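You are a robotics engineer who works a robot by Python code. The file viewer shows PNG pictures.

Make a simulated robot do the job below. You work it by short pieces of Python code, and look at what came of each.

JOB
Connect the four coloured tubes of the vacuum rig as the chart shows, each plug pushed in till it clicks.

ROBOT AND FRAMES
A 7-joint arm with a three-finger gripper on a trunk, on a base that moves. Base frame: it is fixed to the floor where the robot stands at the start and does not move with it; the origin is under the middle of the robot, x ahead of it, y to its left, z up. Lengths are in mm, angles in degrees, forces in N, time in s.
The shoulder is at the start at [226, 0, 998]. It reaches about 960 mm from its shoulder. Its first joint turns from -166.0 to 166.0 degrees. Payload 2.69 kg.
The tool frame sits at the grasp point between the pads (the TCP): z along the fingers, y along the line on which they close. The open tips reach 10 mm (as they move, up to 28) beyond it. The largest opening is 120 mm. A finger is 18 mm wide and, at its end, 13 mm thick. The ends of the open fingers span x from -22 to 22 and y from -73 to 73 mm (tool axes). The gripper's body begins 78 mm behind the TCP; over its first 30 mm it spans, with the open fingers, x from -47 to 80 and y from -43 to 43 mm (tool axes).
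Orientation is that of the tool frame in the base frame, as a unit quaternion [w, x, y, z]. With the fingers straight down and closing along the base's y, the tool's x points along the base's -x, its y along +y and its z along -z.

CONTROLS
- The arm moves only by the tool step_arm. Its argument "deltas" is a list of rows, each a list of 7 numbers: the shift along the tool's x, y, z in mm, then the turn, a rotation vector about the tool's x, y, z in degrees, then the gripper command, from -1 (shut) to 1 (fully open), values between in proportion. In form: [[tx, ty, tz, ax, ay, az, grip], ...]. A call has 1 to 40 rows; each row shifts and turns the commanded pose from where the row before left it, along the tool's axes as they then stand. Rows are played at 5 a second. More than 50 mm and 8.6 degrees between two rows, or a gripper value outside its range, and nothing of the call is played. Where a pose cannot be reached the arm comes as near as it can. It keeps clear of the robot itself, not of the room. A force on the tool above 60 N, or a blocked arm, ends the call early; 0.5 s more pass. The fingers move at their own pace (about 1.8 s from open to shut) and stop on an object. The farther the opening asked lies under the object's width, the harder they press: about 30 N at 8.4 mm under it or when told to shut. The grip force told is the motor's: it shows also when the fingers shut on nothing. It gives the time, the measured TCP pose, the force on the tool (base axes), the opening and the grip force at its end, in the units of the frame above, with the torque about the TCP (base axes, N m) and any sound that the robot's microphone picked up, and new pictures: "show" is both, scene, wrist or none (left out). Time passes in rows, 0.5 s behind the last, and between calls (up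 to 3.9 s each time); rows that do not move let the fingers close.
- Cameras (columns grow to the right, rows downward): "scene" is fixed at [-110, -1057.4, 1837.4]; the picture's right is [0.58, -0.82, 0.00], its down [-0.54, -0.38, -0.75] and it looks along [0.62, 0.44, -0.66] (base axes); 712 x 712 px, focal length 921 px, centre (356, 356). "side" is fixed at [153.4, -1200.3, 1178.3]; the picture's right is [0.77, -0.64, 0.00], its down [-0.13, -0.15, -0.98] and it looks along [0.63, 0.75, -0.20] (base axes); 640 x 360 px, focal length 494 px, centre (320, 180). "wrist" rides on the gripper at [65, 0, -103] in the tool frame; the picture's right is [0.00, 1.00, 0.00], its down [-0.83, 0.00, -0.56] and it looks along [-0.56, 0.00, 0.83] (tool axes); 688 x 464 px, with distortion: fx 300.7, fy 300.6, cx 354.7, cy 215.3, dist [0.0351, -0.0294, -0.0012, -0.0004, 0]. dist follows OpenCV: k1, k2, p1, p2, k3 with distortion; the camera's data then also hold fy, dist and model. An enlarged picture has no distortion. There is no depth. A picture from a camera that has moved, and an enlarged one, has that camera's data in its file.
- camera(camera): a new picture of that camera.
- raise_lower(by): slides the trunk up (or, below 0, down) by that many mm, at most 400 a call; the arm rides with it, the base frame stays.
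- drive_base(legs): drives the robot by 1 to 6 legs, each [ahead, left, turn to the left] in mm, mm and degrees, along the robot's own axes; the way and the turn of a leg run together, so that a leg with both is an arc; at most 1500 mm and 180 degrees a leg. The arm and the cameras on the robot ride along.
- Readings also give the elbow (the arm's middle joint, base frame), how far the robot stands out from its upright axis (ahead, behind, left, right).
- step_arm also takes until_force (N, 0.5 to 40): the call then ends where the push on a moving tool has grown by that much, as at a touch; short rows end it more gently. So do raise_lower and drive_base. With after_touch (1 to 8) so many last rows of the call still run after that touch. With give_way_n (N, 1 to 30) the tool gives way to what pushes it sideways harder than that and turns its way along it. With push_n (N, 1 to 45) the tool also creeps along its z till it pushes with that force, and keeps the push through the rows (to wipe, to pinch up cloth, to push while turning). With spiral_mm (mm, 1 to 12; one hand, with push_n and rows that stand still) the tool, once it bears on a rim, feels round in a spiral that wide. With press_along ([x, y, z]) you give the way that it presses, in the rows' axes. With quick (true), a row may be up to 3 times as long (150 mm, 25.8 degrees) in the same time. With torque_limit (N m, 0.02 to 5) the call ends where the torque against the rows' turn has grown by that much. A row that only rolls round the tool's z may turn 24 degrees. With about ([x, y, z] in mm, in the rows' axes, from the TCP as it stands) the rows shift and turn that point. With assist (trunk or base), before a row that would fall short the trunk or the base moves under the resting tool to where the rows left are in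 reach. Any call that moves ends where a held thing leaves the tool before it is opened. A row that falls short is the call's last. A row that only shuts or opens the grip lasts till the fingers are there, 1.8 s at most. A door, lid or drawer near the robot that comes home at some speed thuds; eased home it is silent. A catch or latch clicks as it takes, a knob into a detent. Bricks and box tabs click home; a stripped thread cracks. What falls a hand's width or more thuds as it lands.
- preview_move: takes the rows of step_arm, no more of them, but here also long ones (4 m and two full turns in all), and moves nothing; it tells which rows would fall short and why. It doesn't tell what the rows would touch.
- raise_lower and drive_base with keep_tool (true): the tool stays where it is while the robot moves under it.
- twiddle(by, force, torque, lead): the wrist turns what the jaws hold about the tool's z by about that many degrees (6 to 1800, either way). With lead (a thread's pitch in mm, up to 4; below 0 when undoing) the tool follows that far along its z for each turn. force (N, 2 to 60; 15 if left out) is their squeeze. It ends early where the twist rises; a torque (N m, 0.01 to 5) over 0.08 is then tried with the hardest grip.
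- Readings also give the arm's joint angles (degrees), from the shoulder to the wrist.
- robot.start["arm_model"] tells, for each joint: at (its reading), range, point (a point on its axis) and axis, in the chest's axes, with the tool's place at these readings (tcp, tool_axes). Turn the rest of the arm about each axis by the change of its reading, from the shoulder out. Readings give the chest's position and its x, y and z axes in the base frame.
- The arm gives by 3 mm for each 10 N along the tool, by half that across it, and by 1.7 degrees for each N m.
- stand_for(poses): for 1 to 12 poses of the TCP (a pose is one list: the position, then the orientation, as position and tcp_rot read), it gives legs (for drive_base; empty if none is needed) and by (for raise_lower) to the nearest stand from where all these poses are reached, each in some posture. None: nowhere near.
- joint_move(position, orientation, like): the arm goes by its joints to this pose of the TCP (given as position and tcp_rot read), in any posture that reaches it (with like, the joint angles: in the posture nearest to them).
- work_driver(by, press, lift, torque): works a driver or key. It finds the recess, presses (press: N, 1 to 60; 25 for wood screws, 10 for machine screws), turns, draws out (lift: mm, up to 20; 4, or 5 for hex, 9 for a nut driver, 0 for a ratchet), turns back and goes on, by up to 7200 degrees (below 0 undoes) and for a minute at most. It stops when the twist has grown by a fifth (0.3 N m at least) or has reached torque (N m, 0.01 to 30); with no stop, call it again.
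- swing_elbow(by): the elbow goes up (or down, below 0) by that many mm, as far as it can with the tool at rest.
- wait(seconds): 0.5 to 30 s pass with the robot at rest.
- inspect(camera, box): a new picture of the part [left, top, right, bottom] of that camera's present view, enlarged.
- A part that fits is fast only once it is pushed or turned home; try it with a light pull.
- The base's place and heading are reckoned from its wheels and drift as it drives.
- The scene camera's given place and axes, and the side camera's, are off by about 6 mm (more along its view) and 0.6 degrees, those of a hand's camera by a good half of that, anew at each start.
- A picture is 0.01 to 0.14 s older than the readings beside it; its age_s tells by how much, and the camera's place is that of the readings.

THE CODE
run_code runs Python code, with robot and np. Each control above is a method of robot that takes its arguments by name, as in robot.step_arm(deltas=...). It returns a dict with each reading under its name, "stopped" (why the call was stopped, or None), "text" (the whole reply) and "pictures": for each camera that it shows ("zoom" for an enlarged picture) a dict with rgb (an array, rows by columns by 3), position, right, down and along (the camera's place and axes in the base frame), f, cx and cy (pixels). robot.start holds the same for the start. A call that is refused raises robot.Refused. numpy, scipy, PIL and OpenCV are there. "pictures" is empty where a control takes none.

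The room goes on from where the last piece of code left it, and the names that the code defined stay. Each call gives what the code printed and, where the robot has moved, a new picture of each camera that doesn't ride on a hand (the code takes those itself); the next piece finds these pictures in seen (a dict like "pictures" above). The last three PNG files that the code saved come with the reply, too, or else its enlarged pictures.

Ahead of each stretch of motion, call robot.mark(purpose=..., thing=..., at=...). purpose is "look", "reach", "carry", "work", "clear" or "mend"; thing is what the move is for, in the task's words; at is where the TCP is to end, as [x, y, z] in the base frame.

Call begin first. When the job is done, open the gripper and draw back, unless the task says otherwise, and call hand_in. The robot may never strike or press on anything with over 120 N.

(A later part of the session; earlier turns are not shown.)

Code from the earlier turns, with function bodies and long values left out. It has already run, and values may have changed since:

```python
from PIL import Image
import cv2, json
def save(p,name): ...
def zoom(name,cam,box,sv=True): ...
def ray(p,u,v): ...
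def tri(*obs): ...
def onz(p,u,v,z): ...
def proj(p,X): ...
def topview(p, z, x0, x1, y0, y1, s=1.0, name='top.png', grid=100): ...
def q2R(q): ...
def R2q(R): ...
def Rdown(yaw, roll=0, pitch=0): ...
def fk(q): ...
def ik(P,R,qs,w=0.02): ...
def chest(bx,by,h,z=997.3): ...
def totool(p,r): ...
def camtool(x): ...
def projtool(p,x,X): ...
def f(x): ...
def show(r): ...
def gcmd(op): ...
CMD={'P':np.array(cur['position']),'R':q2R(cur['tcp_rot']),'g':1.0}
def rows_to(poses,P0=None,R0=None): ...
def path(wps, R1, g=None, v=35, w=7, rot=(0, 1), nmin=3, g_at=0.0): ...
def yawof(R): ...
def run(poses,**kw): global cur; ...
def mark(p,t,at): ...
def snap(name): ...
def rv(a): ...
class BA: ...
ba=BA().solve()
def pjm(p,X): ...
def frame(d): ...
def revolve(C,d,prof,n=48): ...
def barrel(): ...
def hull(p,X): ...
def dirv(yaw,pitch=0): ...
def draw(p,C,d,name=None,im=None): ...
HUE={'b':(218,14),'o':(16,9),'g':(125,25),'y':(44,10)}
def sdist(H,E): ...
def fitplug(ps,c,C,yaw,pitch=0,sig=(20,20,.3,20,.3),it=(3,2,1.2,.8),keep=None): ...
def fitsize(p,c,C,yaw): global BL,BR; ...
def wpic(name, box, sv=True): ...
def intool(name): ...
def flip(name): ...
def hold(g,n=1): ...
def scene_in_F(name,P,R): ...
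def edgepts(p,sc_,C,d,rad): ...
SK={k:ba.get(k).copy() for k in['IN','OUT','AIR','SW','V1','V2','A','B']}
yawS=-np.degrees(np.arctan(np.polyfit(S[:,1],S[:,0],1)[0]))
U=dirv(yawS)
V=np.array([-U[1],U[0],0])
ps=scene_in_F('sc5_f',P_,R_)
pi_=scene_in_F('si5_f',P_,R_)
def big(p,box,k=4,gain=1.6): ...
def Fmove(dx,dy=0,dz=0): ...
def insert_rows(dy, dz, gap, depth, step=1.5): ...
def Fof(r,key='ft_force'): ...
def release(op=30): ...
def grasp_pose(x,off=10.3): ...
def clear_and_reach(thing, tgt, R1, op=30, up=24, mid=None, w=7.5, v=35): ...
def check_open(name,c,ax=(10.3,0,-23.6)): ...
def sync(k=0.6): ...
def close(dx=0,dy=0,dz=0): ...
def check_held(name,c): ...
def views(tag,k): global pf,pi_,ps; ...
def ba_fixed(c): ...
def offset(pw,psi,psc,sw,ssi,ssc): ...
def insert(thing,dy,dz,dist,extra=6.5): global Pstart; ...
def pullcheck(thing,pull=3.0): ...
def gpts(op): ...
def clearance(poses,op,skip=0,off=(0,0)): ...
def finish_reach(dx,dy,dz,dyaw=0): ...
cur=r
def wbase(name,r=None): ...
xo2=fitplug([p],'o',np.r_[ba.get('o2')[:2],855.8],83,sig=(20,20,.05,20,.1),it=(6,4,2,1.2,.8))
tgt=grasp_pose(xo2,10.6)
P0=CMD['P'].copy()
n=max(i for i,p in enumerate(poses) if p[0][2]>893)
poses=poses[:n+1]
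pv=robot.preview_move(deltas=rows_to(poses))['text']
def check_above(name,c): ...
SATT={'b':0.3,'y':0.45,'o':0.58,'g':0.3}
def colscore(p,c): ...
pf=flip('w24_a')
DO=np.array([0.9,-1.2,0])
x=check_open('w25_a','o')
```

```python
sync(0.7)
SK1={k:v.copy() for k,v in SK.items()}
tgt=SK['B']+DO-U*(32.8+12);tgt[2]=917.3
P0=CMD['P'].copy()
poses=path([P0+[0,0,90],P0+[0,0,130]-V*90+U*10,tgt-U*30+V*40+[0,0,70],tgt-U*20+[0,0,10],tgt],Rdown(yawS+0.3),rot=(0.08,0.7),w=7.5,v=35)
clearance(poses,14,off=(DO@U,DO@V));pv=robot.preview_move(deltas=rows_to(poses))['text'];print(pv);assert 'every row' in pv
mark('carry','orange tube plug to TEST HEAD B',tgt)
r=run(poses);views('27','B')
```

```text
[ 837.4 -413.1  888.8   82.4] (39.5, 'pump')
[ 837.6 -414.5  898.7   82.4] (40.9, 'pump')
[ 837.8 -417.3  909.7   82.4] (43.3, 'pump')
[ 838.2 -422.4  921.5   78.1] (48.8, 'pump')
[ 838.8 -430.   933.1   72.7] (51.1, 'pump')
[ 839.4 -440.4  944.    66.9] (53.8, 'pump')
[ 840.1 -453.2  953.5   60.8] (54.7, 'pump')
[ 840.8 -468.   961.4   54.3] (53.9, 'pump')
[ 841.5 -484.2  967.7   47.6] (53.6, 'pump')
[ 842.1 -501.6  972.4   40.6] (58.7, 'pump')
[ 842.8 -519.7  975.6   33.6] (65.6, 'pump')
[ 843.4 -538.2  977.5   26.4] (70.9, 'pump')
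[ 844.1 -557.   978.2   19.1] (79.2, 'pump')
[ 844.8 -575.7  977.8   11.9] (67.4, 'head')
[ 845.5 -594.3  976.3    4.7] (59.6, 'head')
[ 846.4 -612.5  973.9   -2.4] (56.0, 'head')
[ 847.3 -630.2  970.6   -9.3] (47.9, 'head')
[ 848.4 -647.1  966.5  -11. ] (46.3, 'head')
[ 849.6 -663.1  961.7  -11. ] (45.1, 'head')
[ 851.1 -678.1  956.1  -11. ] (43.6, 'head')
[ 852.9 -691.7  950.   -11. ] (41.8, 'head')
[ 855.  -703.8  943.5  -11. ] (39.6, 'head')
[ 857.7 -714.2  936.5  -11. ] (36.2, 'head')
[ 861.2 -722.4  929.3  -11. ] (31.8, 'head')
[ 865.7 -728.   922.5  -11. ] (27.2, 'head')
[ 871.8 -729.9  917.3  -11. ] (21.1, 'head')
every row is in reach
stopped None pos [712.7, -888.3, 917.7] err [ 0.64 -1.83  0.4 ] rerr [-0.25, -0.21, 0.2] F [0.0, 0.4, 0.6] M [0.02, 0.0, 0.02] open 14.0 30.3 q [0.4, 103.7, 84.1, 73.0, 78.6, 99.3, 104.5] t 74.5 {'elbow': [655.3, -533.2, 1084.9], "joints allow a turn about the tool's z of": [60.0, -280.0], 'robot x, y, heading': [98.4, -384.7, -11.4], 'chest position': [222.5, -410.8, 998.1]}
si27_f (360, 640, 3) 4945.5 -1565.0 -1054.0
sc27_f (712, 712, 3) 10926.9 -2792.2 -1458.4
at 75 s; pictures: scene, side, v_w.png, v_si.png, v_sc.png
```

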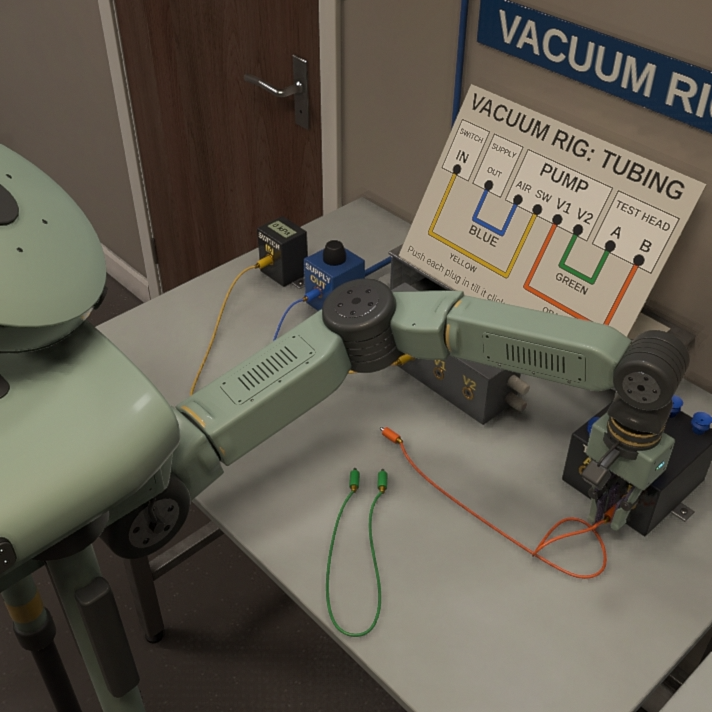

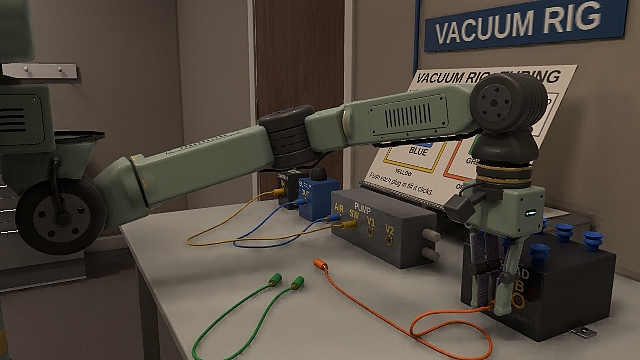

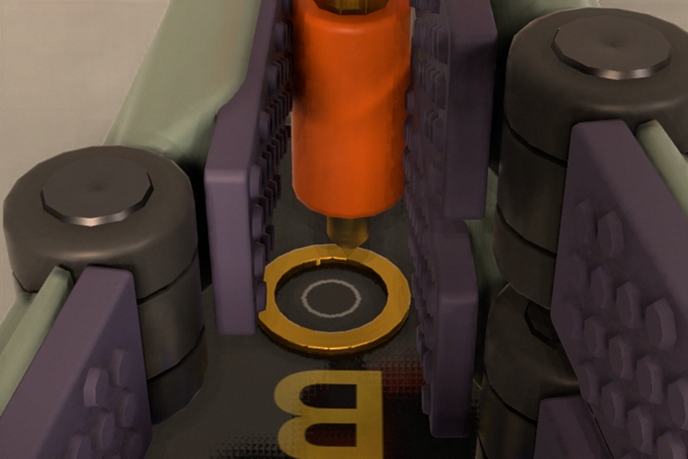

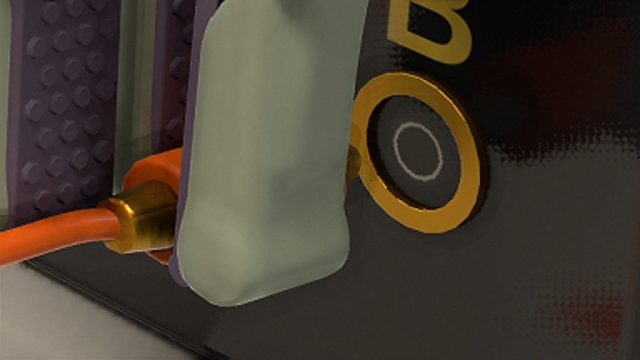

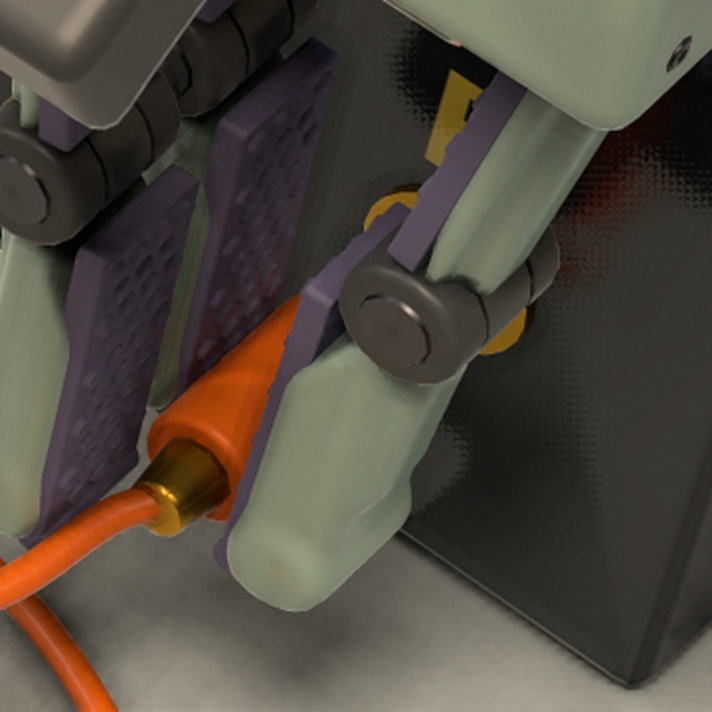

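```python
d=offset((348,232),(342,163),None,(331,298),(419,151),None)
wpic('w27_b',[285,150,415,300]);pb=flip('w27_b')
col=tri((pb,349,46),(pi_,119,225),(ps,160,507));col2=tri((pb,349,46),(pi_,119,225));print(col,col2)
so=tri((pf,331,298),(pi_,419,151))[0];print(so-col2[0]-[40.07,0,-0.2])
Image.fromarray(np.concatenate([big(pf,(270,200,420,350)),big(pi_,(310,90,460,240))],1)).save('b.png')
```

```text
pin (array([ 27.55,   0.38, -21.85]), [1.3, 1.3]) sock (array([ 38.72,  -2.05, -21.92]), [0.9, 0.9]) d [11.17 -2.43 -0.07]
(array([-11.91,   2.14, -21.44]), [2.3, 1.2, 1.9]) (array([-12.08,   1.01, -21.55]), [1.5, 1.5])
[10.73 -3.06 -0.18]
at 75 s; pictures: w27_b.png, b.png
```

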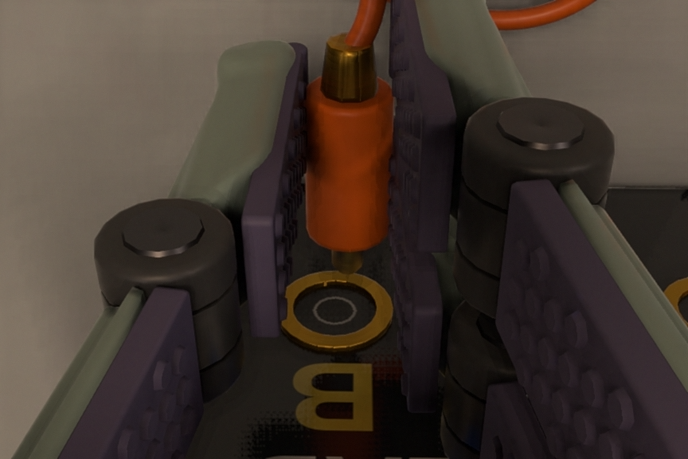

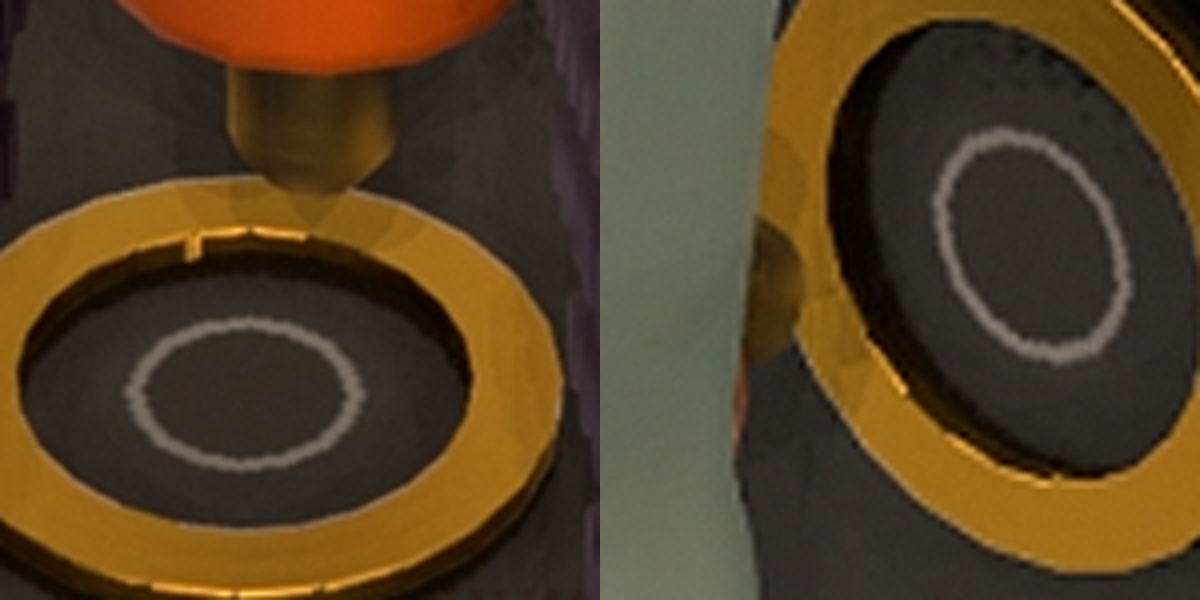

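```python
def tie(p,uv,X):
    o,d_=ray(p,*uv);e=(X-o)-d_*((X-o)@d_);p['position']=p['position']+e;return e
Xc=onz(pb,349,46,-24.0);print(Xc,tie(pi_,(119,225),Xc),tie(ps,(160,507),Xc))
d=offset((348,232),(342,163),None,(331,298),(419,151),None)
so=tri((pf,331,298),(pi_,419,151))[0];print(so-onz(pf,348,232,-24.1))
```

```text
[ -9.64   0.07 -24.  ] [ 2.08 -3.13 -1.06] [ 0.78 -4.61 -0.95]
pin (array([ 31.22,  -0.24, -24.89]), [0.1, 0.1]) sock (array([ 42.7 ,  -2.65, -25.05]), [0.2, 0.2]) d [11.48 -2.41 -0.16]
[11.99 -2.37 -0.95]
at 75 s; pictures: none, as the robot has not moved
```

```python
r=insert('orange tube plug into TEST HEAD B',-2.4,-0.45,12.0)
if r.get('heard') and not r['stopped']: pullcheck('orange tube plug in TEST HEAD B')
wpic('w28_a',[285,150,415,300])
zoom('sc28_o','scene',[362,405,427,470],sv=False);zoom('si28_o','side',[296,250,350,280],sv=False)
p=ba.pic('sc28_o');q=ba.pic('si28_o')
xo1=fitplug([p,q],'o',np.r_[ba.get('o1')[:2],856.2],83,sig=(20,20,.05,20,.1),it=(5,3,2,1.2,.8));draw(p,xo1[:3],dirv(*xo1[3:]),'d1.png')
```

```text
stopped None pos [731.3, -894.5, 918.5] err [-4.55 -0.96  1.65] rerr [0.18, 0.67, 0.08] F [-11.3, 6.1, -1.9] M [0.19, 0.27, 0.07] open 14.0 29.9 q [2.7, 103.4, 84.9, 66.6, 78.9, 100.2, 108.7] t 77.2 {'elbow': [648.9, -549.4, 1086.1], "joints allow a turn about the tool's z of": [60.0, -290.0], 'robot x, y, heading': [98.4, -384.7, -11.4], 'chest position': [222.6, -410.8, 998.3], 'heard': 'snap'}
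F [-12.28   3.77  -1.9 ] went [19.45 -2.44  0.8 ] heard snap
stopped None pos [731.0, -894.3, 918.1] err [ 0.7  -1.84  1.25] rerr [-0.12, -0.1, 0.2] F [-0.6, 1.3, -0.9] M [0.02, 0.02, 0.02] open 14.0 29.6 q [2.2, 103.6, 84.9, 67.9, 79.3, 99.6, 108.0] t 78.2 {'mean force': [-0.63, 0.7, -0.49], 'elbow': [653.9, -545.9, 1085.7], "joints allow a turn about the tool's z of": [60.0, -290.0], 'robot x, y, heading': [98.4, -384.7, -11.4], 'chest position': [221.9, -411.1, 997.8]}
F [-0.75  0.56 -0.49] moved [-0.33  0.14 -0.4 ] heard None
sc28_o (712, 712, 3) 10086.4 -65.7 -536.7
si28_o (360, 640, 3) 5861.3 284.4 -827.4
fit [701.31, -551.03, 855.73, 81.09, 0.01] n [104, 101] rms mm 0.17
at 78 s; pictures: scene, side, w28_a.png, d1.png
```

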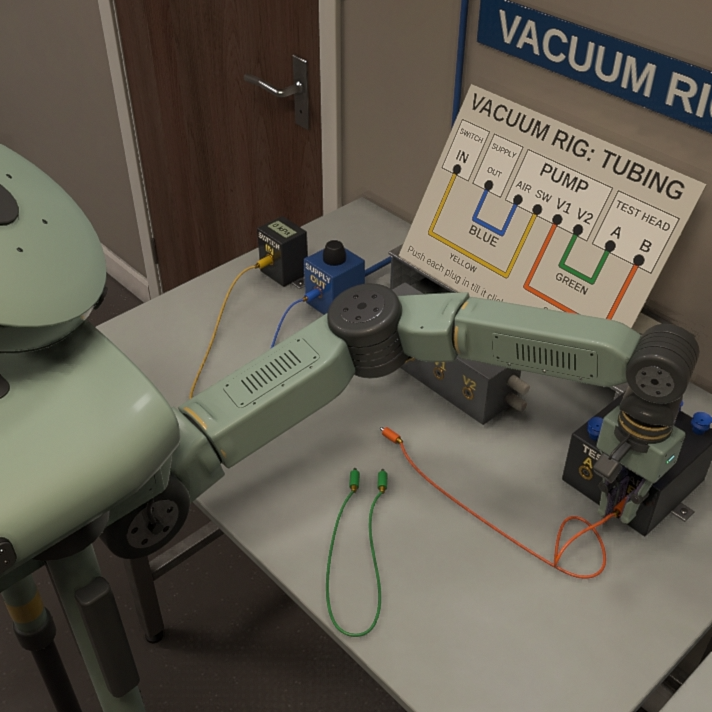

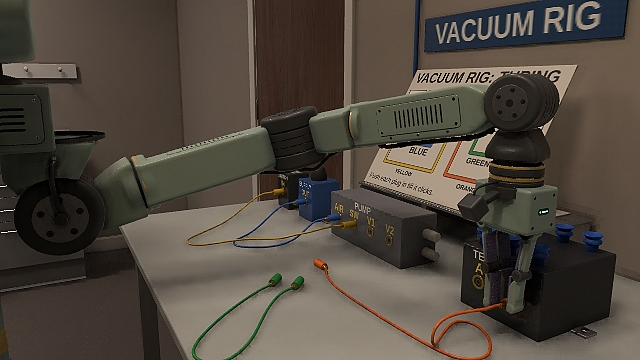

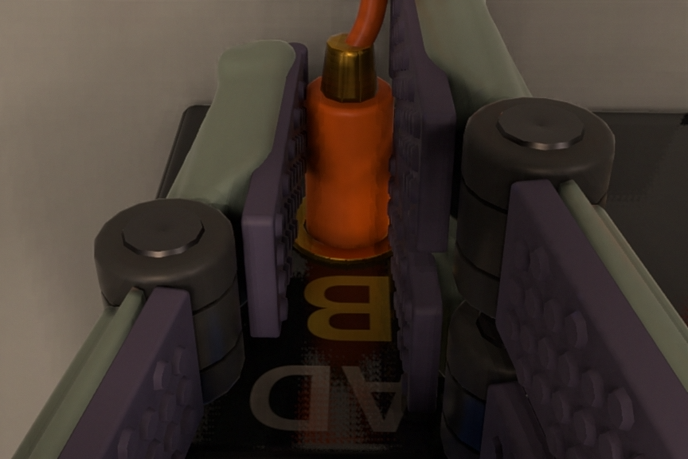

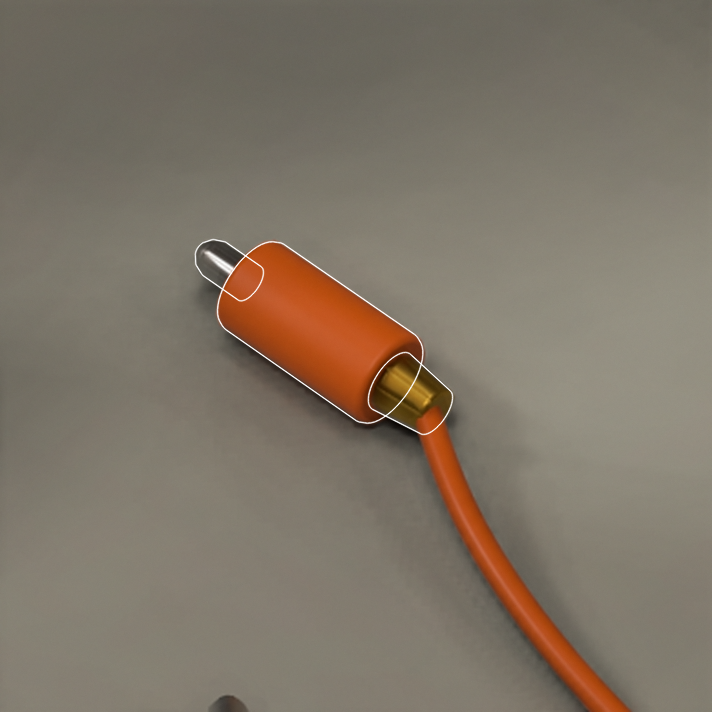

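```python
P1=np.array(cur['position'])
poses=[(Fmove(-a),CMD['R'].copy(),CMD['g']) for a in(1,2,2,2)]
mark('work','light pull on orange tube plug in TEST HEAD B',poses[-1][0])
r=run(poses);print('F',Fof(r),'moved',(np.array(r['position'])-P1)@np.stack([U,V,[0,0,1]],1))
wpic('w29_a',[285,150,415,300]);snap('w29')
zoom('sc29_c','scene',[510,480,630,600])
```

```text
stopped None pos [731.0, -894.3, 918.0] err [ 2.66 -2.22  1.15] rerr [-0.27, -0.43, 0.2] F [2.4, -1.6, 0.0] M [-0.03, -0.1, -0.03] open 14.0 29.7 q [2.0, 103.6, 84.8, 68.3, 79.5, 99.4, 107.7] t 79.1 {'mean force': [3.15, -0.95, -0.1], 'elbow': [652.5, -543.1, 1083.8], "joints allow a turn about the tool's z of": [60.0, -290.0], 'robot x, y, heading': [98.4, -384.7, -11.4], 'chest position': [222.0, -411.2, 997.8]}
F [ 3.28 -0.32 -0.1 ] moved [ 0.   0.  -0.1]
sc29_c (712, 712, 3) 5463.4 -913.7 -735.7
at 79 s; pictures: scene, side, w29_a.png, w29.png, sc29_c.png
```

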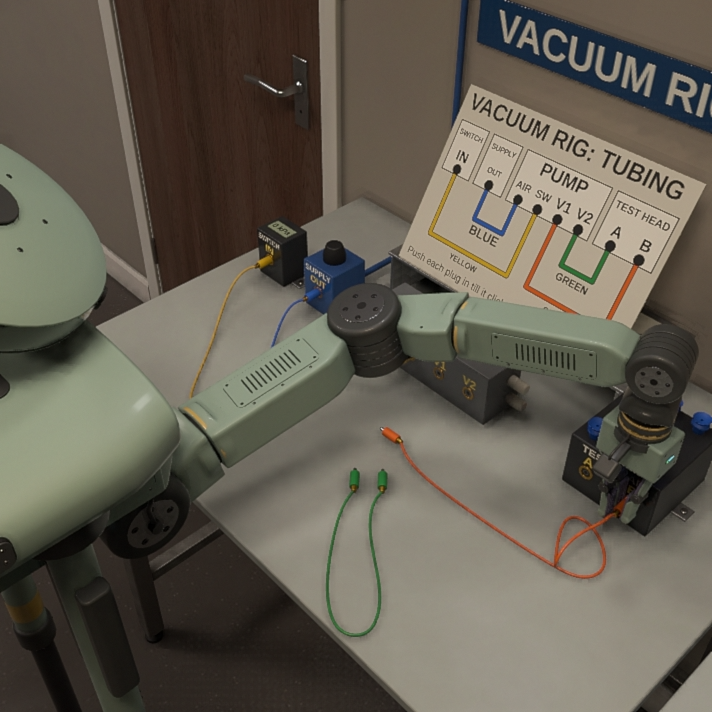

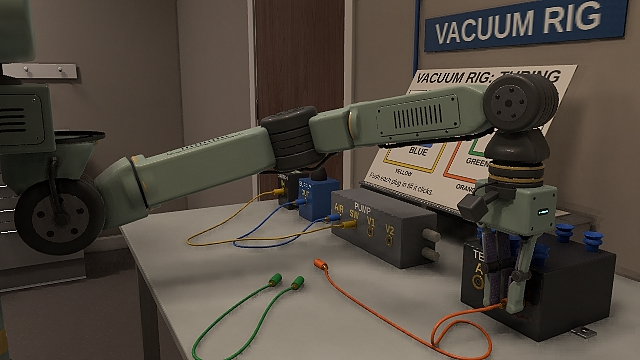

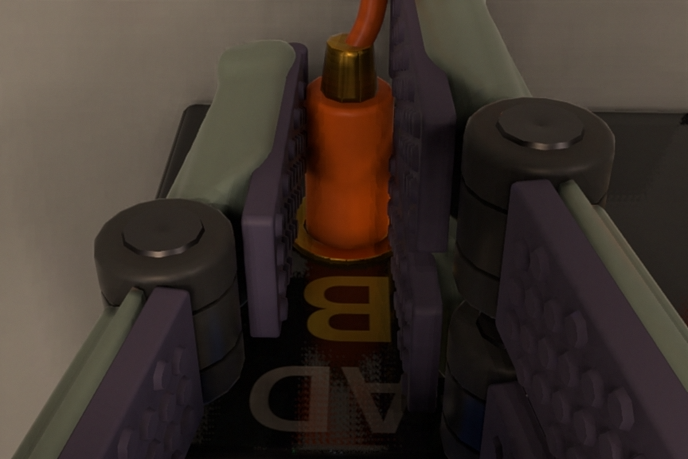

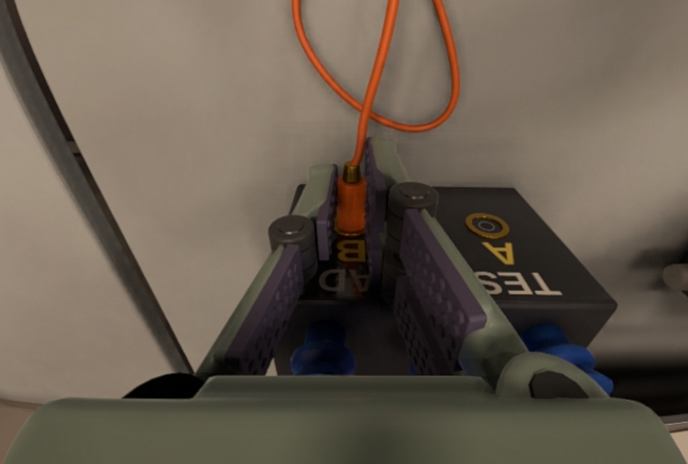

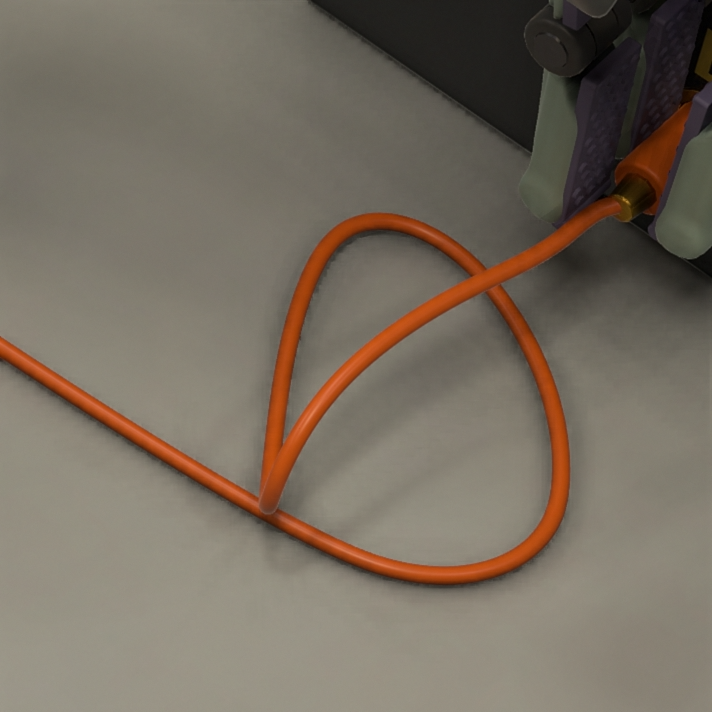

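```python
SEAT={'B':np.array(cur['position'])}
release(30);sync(0.4)
tgt=grasp_pose(xo1,10.2)+DO;tgt[2]=879.8
P0=CMD['P'].copy();R0=CMD['R'].copy();g=gcmd(30)
pre=[(P0+[0,0,7]-U*1.5,R0,g),(P0+[0,0,19]-U*6,R0,g)];CMD['P']=pre[-1][0]
poses=pre+path([P0+[0,0,60]-U*45,tgt+[0,0,85],tgt+[0,0,75],tgt],Rdown(81.3),g=g,rot=(0.08,0.85),w=8,v=40);CMD['P']=P0
poses=poses[:-1]+[((poses[-2][0]*.3+poses[-1][0]*.7),poses[-1][1],g),poses[-1]]
clearance(poses,30,off=(DO@U,DO@V));pv=robot.preview_move(deltas=rows_to(poses))['text'];print(pv);assert 'every row' in pv
mark('reach','second orange tube plug',tgt)
r=run(poses)
x=check_open('w30_a','o')
```

```text
stopped None pos [726.9, -892.8, 917.2] err [-1.44 -0.72  0.35] rerr [0.11, -0.01, 0.2] F [0.1, -0.4, 0.3] M [-0.03, 0.01, 0.0] open 29.4 0.0 q [2.3, 103.6, 84.9, 68.1, 79.2, 99.8, 107.6] t 79.9 {'mean force': [1.23, -0.55, 0.29], 'elbow': [650.4, -548.2, 1083.2], "joints allow a turn about the tool's z of": [60.0, -290.0], 'robot x, y, heading': [98.4, -384.7, -11.4], 'chest position': [221.8, -411.1, 997.8]}
[ 886.9 -732.7  924.   -10.9] (6.1, 'head')
[ 882.4 -732.7  936.   -10.9] (12.4, 'head')
[ 874.6 -728.3  943.3  -10.9] (20.1, 'head')
[ 867.2 -717.2  949.   -10.9] (27.5, 'head')
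[ 860.3 -702.1  953.2   -7. ] (35.5, 'head')
[ 853.9 -684.2  956.4   -1. ] (43.8, 'head')
[ 847.7 -664.1  958.8    5.5] (51.7, 'cups')
[ 841.7 -642.3  960.5   12.6] (54.3, 'cups')
[ 836.  -619.1  961.5   20. ] (56.9, 'cups')
[ 830.5 -595.1  961.9   27.6] (62.7, 'cups')
[ 825.2 -570.4  961.7   35.5] (79.0, 'head')
[ 820.1 -545.5  960.7   43.3] (98.3, 'cups')
[ 815.3 -520.8  958.9   51.1] (84.5, 'pump')
[ 810.9 -496.7  956.1   58.8] (77.9, 'pump')
[ 806.8 -473.5  952.    66.2] (79.5, 'pump')
[ 803.1 -452.   945.8   73.2] (81.3, 'pump')
[ 800.1 -433.3  936.4   79.8] (82.4, 'pump')
[ 798.1 -420.5  922.3   81.3] (82.6, 'pump')
[ 797.3 -415.4  906.    81.3] (81.8, 'pump')
[ 797.2 -414.4  891.5   81.3] (77.9, 'pump')
[ 797.2 -414.3  883.3   81.3] (75.6, 'pump')
[ 797.1 -414.3  879.8   81.3] (74.9, 'pump')
every row is in reach
stopped None pos [701.4, -562.8, 879.7] err [ 0.76 -0.49 -0.1 ] rerr [-0.09, -0.07, 0.1] F [-0.5, -0.1, 0.8] M [-0.01, 0.01, 0.01] open 29.4 0.0 q [-55.3, 106.9, 80.6, 120.4, 70.8, 89.1, 21.0] t 84.8 {'elbow': [590.2, -218.8, 1110.3], "joints allow a turn about the tool's z of": [150.0, -200.0], 'robot x, y, heading': [98.4, -384.7, -11.4], 'chest position': [221.8, -411.1, 997.8]}
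fit [8.62, 0.94, -24.54, -0.21, 0.03] n [103] rms mm 0.04
at 85 s; pictures: scene, side, d1.png
```

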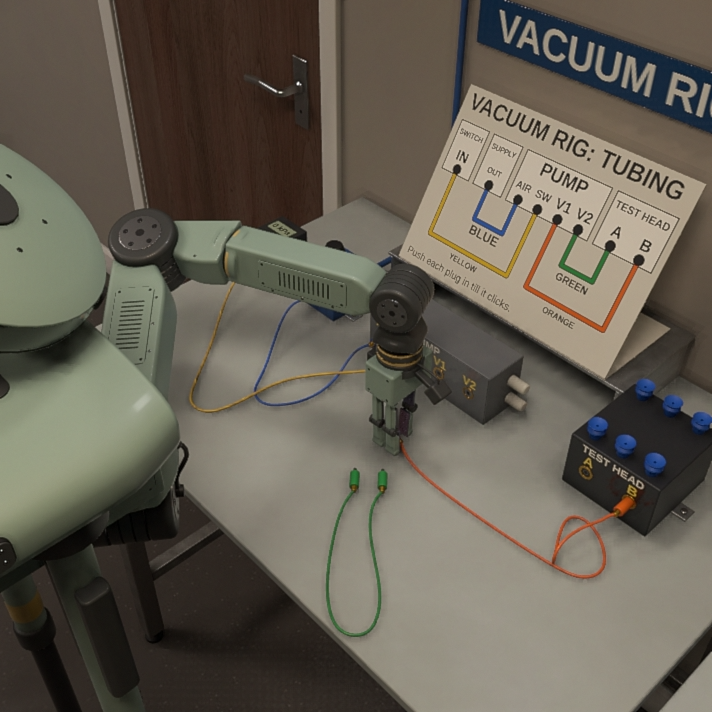

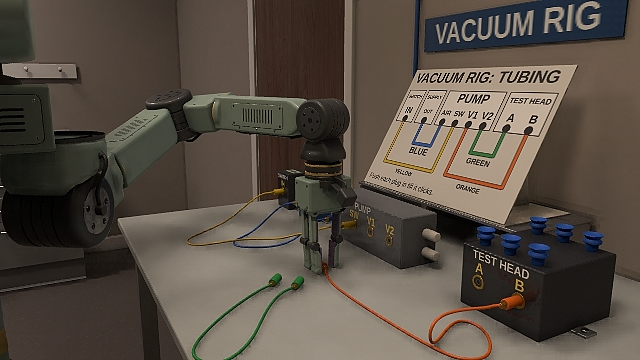

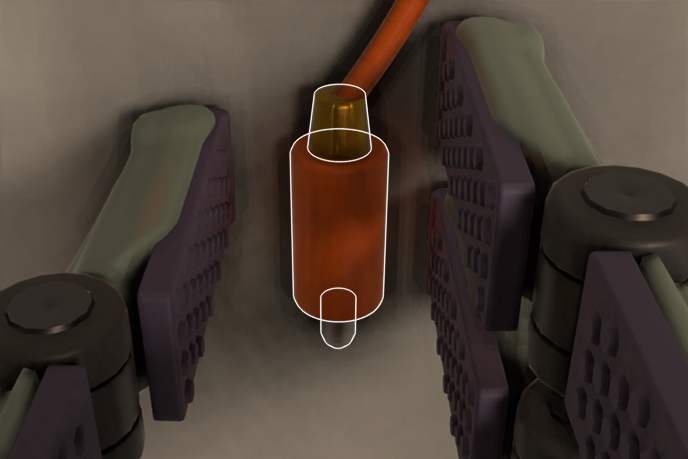

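```python
r=close(-1.6,0.8);xh=check_held('w31_a','o')
assert 12.5<r['opening']<15.2 and r['grip_force']>25 and 9.8<xh[0]<12.3
sync(0.5)
tgt=SK['V1']+DO-U*(32.8+10)-V*0.7;tgt[2]=917.6
P0=CMD['P'].copy()
poses=path([P0+[0,0,55],tgt-U*35+[0,0,8],tgt],Rdown(yawS+0.3),rot=(0.08,0.95),w=7.8,v=30)
pv=robot.preview_move(deltas=rows_to(poses))['text'];print(pv);assert 'every row' in pv
mark('carry','orange tube plug to PUMP V1',tgt)
r=run(poses);views('32','V1')
```

```text
stopped None pos [699.9, -563.7, 880.2] err [0.3  0.07 0.4 ] rerr [-0.09, -0.07, 0.1] F [-0.1, 0.0, -0.3] M [-0.02, 0.02, 0.01] open 14.2 27.3 q [-55.1, 107.0, 80.6, 120.5, 70.8, 89.0, 20.7] t 86.1 {'elbow': [593.4, -217.7, 1109.3], "joints allow a turn about the tool's z of": [150.0, -200.0], 'robot x, y, heading': [98.4, -384.7, -11.4], 'chest position': [221.9, -411.1, 997.8]}
fit [11.35, -0.05, -24.3, -0.99, 0.03] n [94] rms mm 0.08
every row is in reach
stopped None pos [783.4, -550.2, 917.1] err [ 1.87 -0.76 -0.5 ] rerr [0.24, 0.09, 0.2] F [-0.5, 0.4, 0.6] M [0.01, 0.0, 0.01] open 14.2 29.7 q [-50.5, 103.9, 77.9, 103.3, 73.5, 98.3, 124.1] t 89.9 {'elbow': [610.8, -240.4, 1093.7], "joints allow a turn about the tool's z of": [50.0, -300.0], 'robot x, y, heading': [98.4, -384.7, -11.4], 'chest position': [221.9, -411.1, 997.4]}
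si32_f (360, 640, 3) 4945.5 -107.0 -351.0
sc32_f (712, 712, 3) 10926.9 -530.4 89.0
at 90 s; pictures: scene, side, v_w.png, v_si.png, v_sc.png
```

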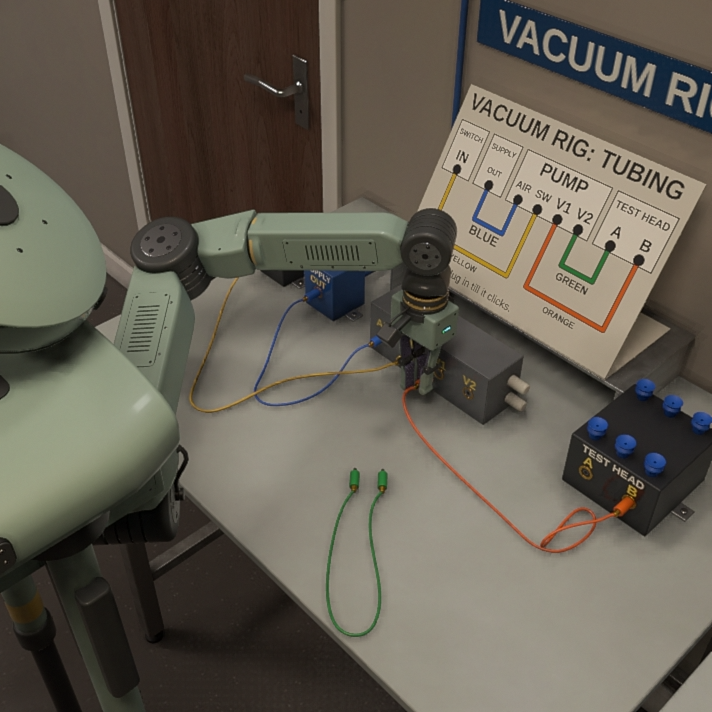

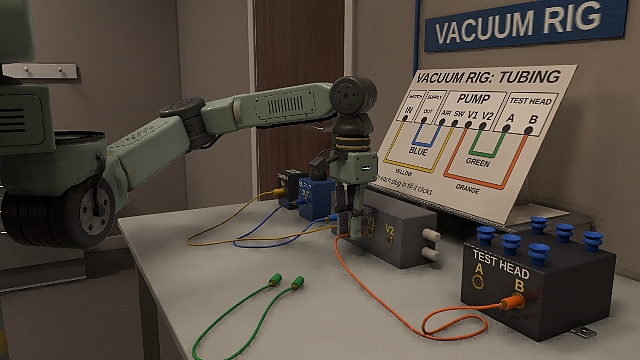

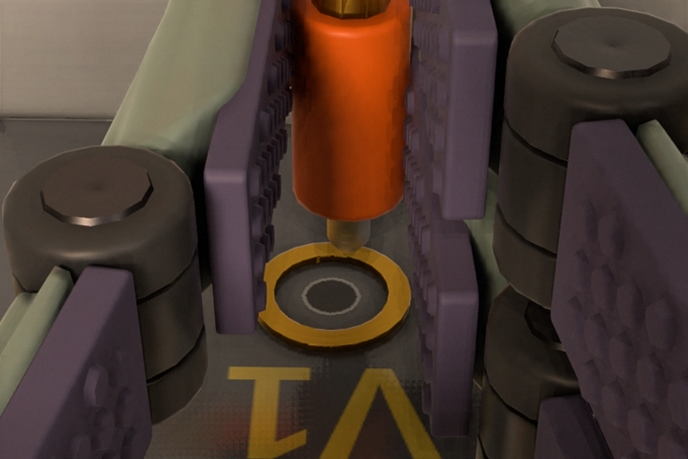

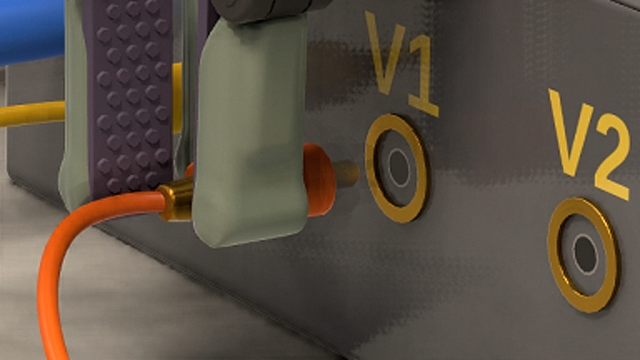

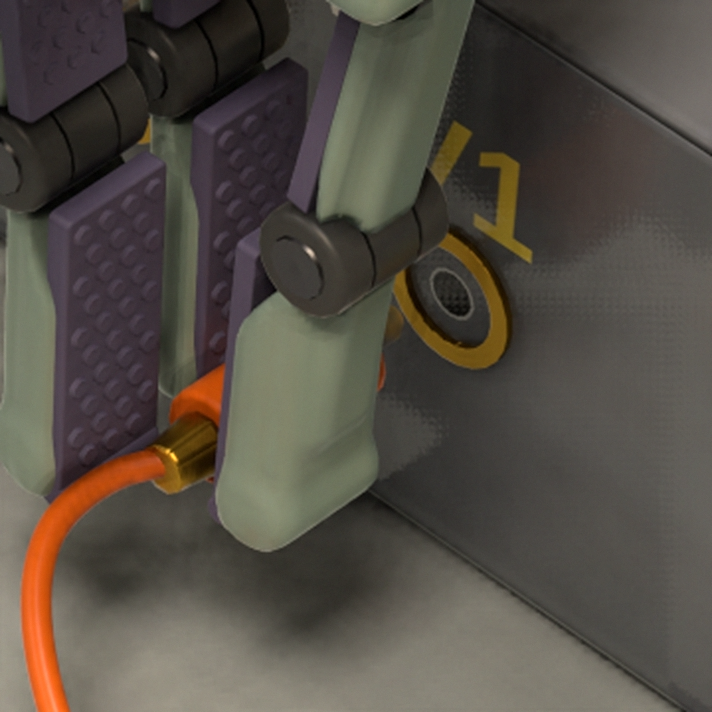

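```python
def pullcheck(thing,pull=3.0):
    F=Fof(cur);b=max((-F[0]+pull)*0.37,7.0);P1=np.array(cur['position'])
    poses=[(Fmove(-a*b),CMD['R'].copy(),CMD['g']) for a in(.4,.8,1,1,1)]
    mark('work','light pull on '+thing,poses[-1][0])
    r=run(poses);print('F',Fof(r),'moved',(np.array(r['position'])-P1)@np.stack([U,V,[0,0,1]],1),'heard',r.get('heard'));return r
d=offset((348,235),(344,174),(384,326),(332,296),(399,168),(452,293))
assert 9<d[0]<17 and abs(d[1])<4 and abs(d[2])<2.5
r=insert('orange tube plug into PUMP V1',d[1],d[2],d[0])
if r.get('heard') and not r['stopped']: pullcheck('orange tube plug in PUMP V1')
wpic('w33_a',[285,150,415,300])
zoom('sc33_g','scene',[335,450,400,515],sv=False);zoom('si33_g','side',[258,265,312,295],sv=False)
p=ba.pic('sc33_g');q=ba.pic('si33_g')
xg1=fitplug([p,q],'g',np.r_[ba.get('g1')[:2],856.2],33,sig=(20,20,.05,20,.1),it=(4,3,2,1.2,.8));im=draw(p,xg1[:3],dirv(*xg1[3:]))
xg2=fitplug([p,q],'g',np.r_[ba.get('g2')[:2],856.2],33,sig=(20,20,.05,20,.1),it=(4,3,2,1.2,.8));draw(p,xg2[:3],dirv(*xg2[3:]),'d1.png',im)
```

```text
pin (array([ 27.23,   0.78, -21.49]), [1.8, 1.4, 1.2]) sock (array([ 37.89,  -1.33, -21.43]), [1.3, 1.1, 1.4]) d [10.66 -2.11  0.06]
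 w+si [10.59 -2.25 -0.07]  w+sc [10.01 -2.08  0.34]
stopped None pos [799.6, -554.9, 917.6] err [-4.46  1.06 -0.06] rerr [0.41, 0.65, -0.03] F [-15.7, 4.4, 1.7] M [0.11, 0.27, 0.04] open 14.2 29.9 q [-47.8, 103.9, 79.1, 98.6, 74.0, 99.1, 126.3] t 92.7 {'elbow': [621.2, -252.5, 1089.5], "joints allow a turn about the tool's z of": [40.0, -300.0], 'robot x, y, heading': [98.3, -384.7, -11.4], 'chest position': [222.1, -410.2, 999.1], 'heard': 'snap'}
F [-16.26   1.24   1.7 ] went [16.81 -1.44  0.5 ] heard snap
stopped None pos [799.2, -554.9, 917.1] err [ 2.14 -0.3  -0.56] rerr [0.1, -0.12, 0.32] F [4.4, -0.9, -0.2] M [-0.03, -0.1, 0.03] open 14.2 30.2 q [-48.5, 103.9, 78.7, 99.8, 74.4, 98.4, 125.6] t 93.8 {'mean force': [3.32, -0.87, 0.12], 'elbow': [620.7, -248.9, 1091.7], "joints allow a turn about the tool's z of": [40.0, -300.0], 'robot x, y, heading': [98.5, -384.7, -11.4], 'chest position': [222.9, -411.5, 997.6]}
F [ 3.43 -0.2   0.12] moved [-0.39 -0.08 -0.5 ] heard None
sc33_g (712, 712, 3) 10086.4 230.0 -1029.7
si33_g (360, 640, 3) 5861.3 734.8 -1005.2
fit [598.95, -557.48, 855.57, 33.14, 0.01] n [103, 77] rms mm 0.11
fit [620.76, -590.33, 855.4, 33.19, 0.01] n [103, 74] rms mm 0.1
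at 94 s; pictures: scene, side, w33_a.png, d1.png
```

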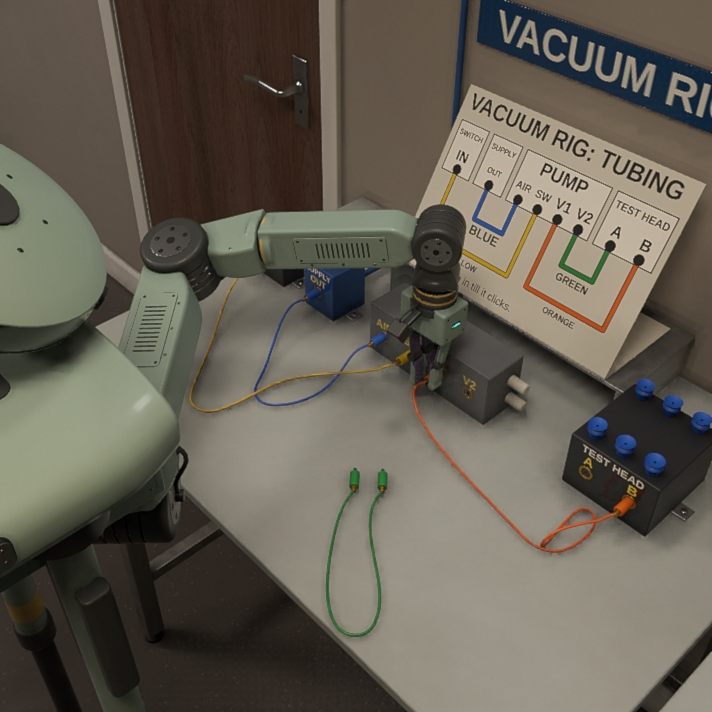

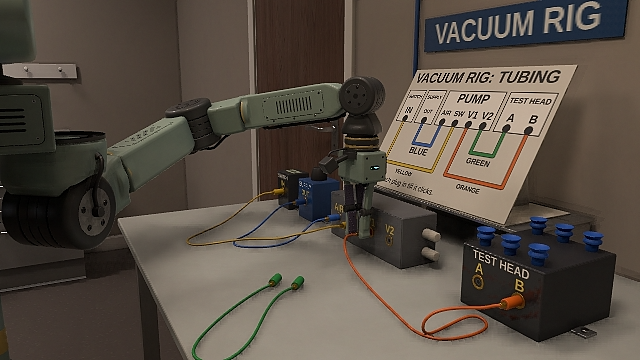

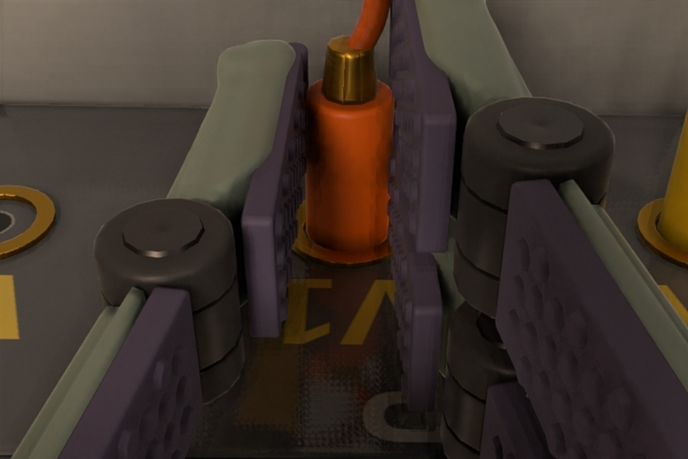

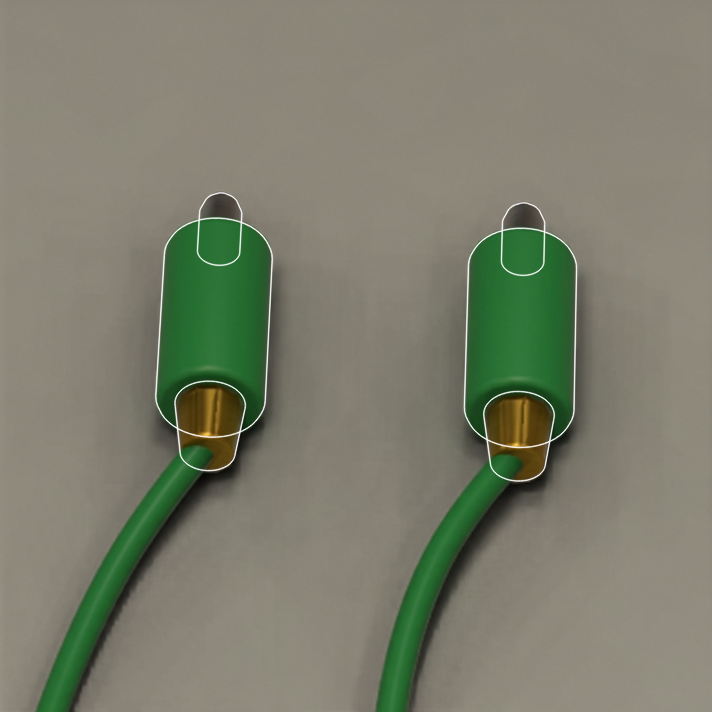

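```python
SEAT['V1']=np.array(cur['position']);DO=np.array([0.6,-2.6,0])
release(30);sync(0.4)
tgt=grasp_pose(xg2,10.4)+DO;tgt[2]=879.6
P0=CMD['P'].copy();R0=CMD['R'].copy();g=gcmd(30)
pre=[(P0+[0,0,7]-U*1.5,R0,g),(P0+[0,0,19]-U*6,R0,g)];CMD['P']=pre[-1][0]
poses=pre+path([P0+[0,0,50]-U*45,tgt+[0,0,80],tgt+[0,0,70],tgt],Rdown(33.2),g=g,rot=(0.1,0.8),w=7,v=30);CMD['P']=P0
n=max(i for i,p in enumerate(poses) if p[0][2]>893);poses=poses[:n+1]
clearance(poses,30,off=(DO@U,DO@V));pv=robot.preview_move(deltas=rows_to(poses))['text'];print(pv);assert 'every row' in pv
mark('reach','green tube plug',tgt)
r=run(poses)
x=check_above('w34_a','g')
```

```text
stopped None pos [799.3, -554.2, 917.1] err [ 2.24  0.4  -0.56] rerr [0.09, -0.24, 0.32] F [-0.4, -0.4, 0.0] M [0.0, -0.03, -0.02] open 29.3 0.0 q [-48.6, 103.9, 78.7, 99.9, 74.4, 98.4, 125.6] t 95.6 {'mean force': [-0.1, -0.09, 0.1], 'elbow': [617.3, -246.4, 1090.9], "joints allow a turn about the tool's z of": [40.0, -300.0], 'robot x, y, heading': [98.4, -384.7, -11.4], 'chest position': [222.6, -411.4, 997.7]}
[ 889.5 -387.5  924.4  -10.9] (3.5, 'pump')
[ 885.  -387.5  936.4  -10.9] (9.6, 'pump')
[ 874.5 -389.   942.8  -10.9] (20.1, 'pump')
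[ 859.6 -393.5  948.3   -9.6] (35.4, 'pump')
[ 841.5 -400.8  952.5   -4.4] (55.0, 'pump')
[ 821.3 -410.1  955.1    1.5] (77.1, 'pump')
[ 799.8 -420.9  956.2    7.8] (99.1, 'pump')
[ 777.8 -432.6  955.2   14.3] (118.5, 'pump')
[ 756.2 -444.6  951.6   20.8] (129.9, 'pump')
[ 736.7 -455.9  943.4   27.1] (139.7, 'pump')
[ 723.3 -463.9  927.7   33. ] (143.5, 'pump')
[ 718.8 -466.6  908.6   33.2] (140.7, 'pump')
every row is in reach
stopped None pos [611.7, -598.9, 908.8] err [-1.87 -0.62  0.24] rerr [0.07, -0.22, 0.04] F [-0.8, 0.0, -0.2] M [0.0, 0.02, 0.01] open 29.3 0.1 q [-51.5, 108.5, 72.0, 130.3, 64.6, 91.0, 53.5] t 98.4 {'elbow': [599.6, -236.9, 1122.1], "joints allow a turn about the tool's z of": [120.0, -230.0], 'robot x, y, heading': [98.4, -384.7, -11.4], 'chest position': [222.7, -411.4, 997.6]}
fit [15.7, -0.33, -61.65, -0.51, -0.0] n [98] rms mm 0.05
fit [13.13, -0.3, -57.57, -0.44, 0.0] n [103] rms mm 0.19
z by reading -53.47937594764153
at 98 s; pictures: scene, side, d1.png
```

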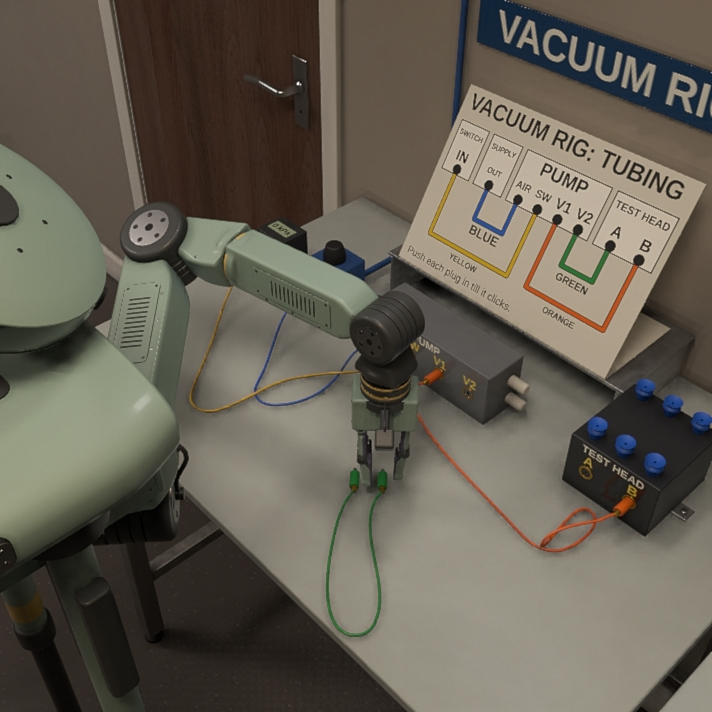

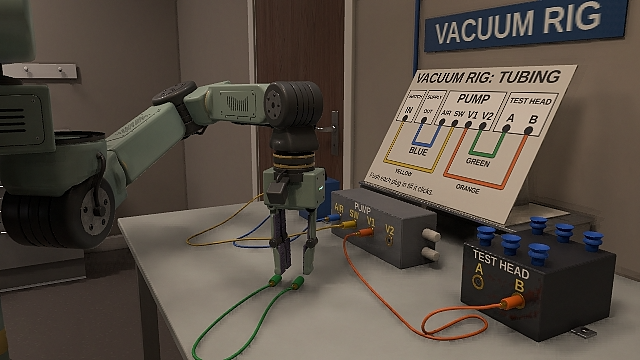

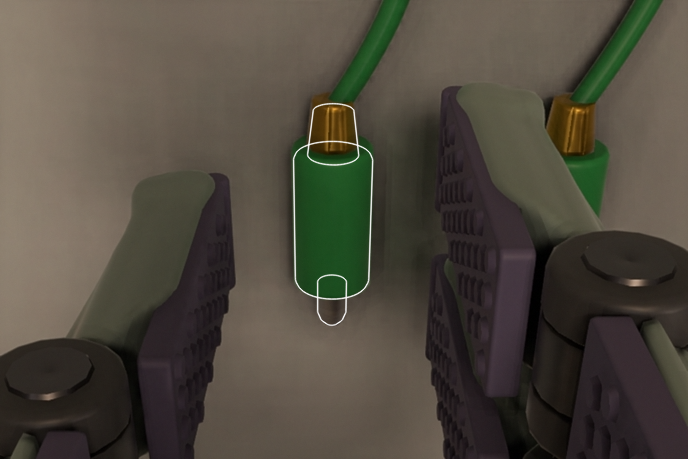

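```python
pf=flip('w34_a');a=onz(pf,331,324,-53.5);b=onz(pf,331,98,-53.5);print(a,b)
xc=0.5*((a[0]-22)+(b[0]+21.4));print(xc)
dx=float(np.clip(xc-10.4,-2,2))
mark('reach','green tube plug',Fmove(dx,-0.3,-29))
r=finish_reach(dx,-0.3,-29.0)
SATT['g']=0.15
x=check_open('w35_a','g')
pf=flip('w35_a');x2=fitplug([pf],'g',[10.4,0,-24.5],0,sig=(20,20,.02,20,.1))
```

```text
[ 32.95  -0.57 -53.5 ] [-10.54  -0.49 -53.5 ]
10.907889249592674
stopped None pos [613.9, -598.3, 878.9] err [-0.26 -0.04 -0.66] rerr [-0.08, -0.14, -0.21] F [0.4, 0.4, -0.8] M [0.02, -0.01, 0.0] open 29.3 0.1 q [-51.3, 106.7, 76.0, 132.1, 68.5, 88.7, 53.1] t 99.5 {'elbow': [605.1, -238.2, 1105.9], "joints allow a turn about the tool's z of": [120.0, -230.0], 'robot x, y, heading': [98.4, -384.7, -11.4], 'chest position': [222.7, -411.4, 997.5]}
fit [10.89, -0.24, -26.94, 0.05, 0.03] n [103] rms mm 0.08
fit [9.18, -0.22, -24.5, -0.06, -0.0] n [103] rms mm 0.18
at 100 s; pictures: scene, side, d1.png
```

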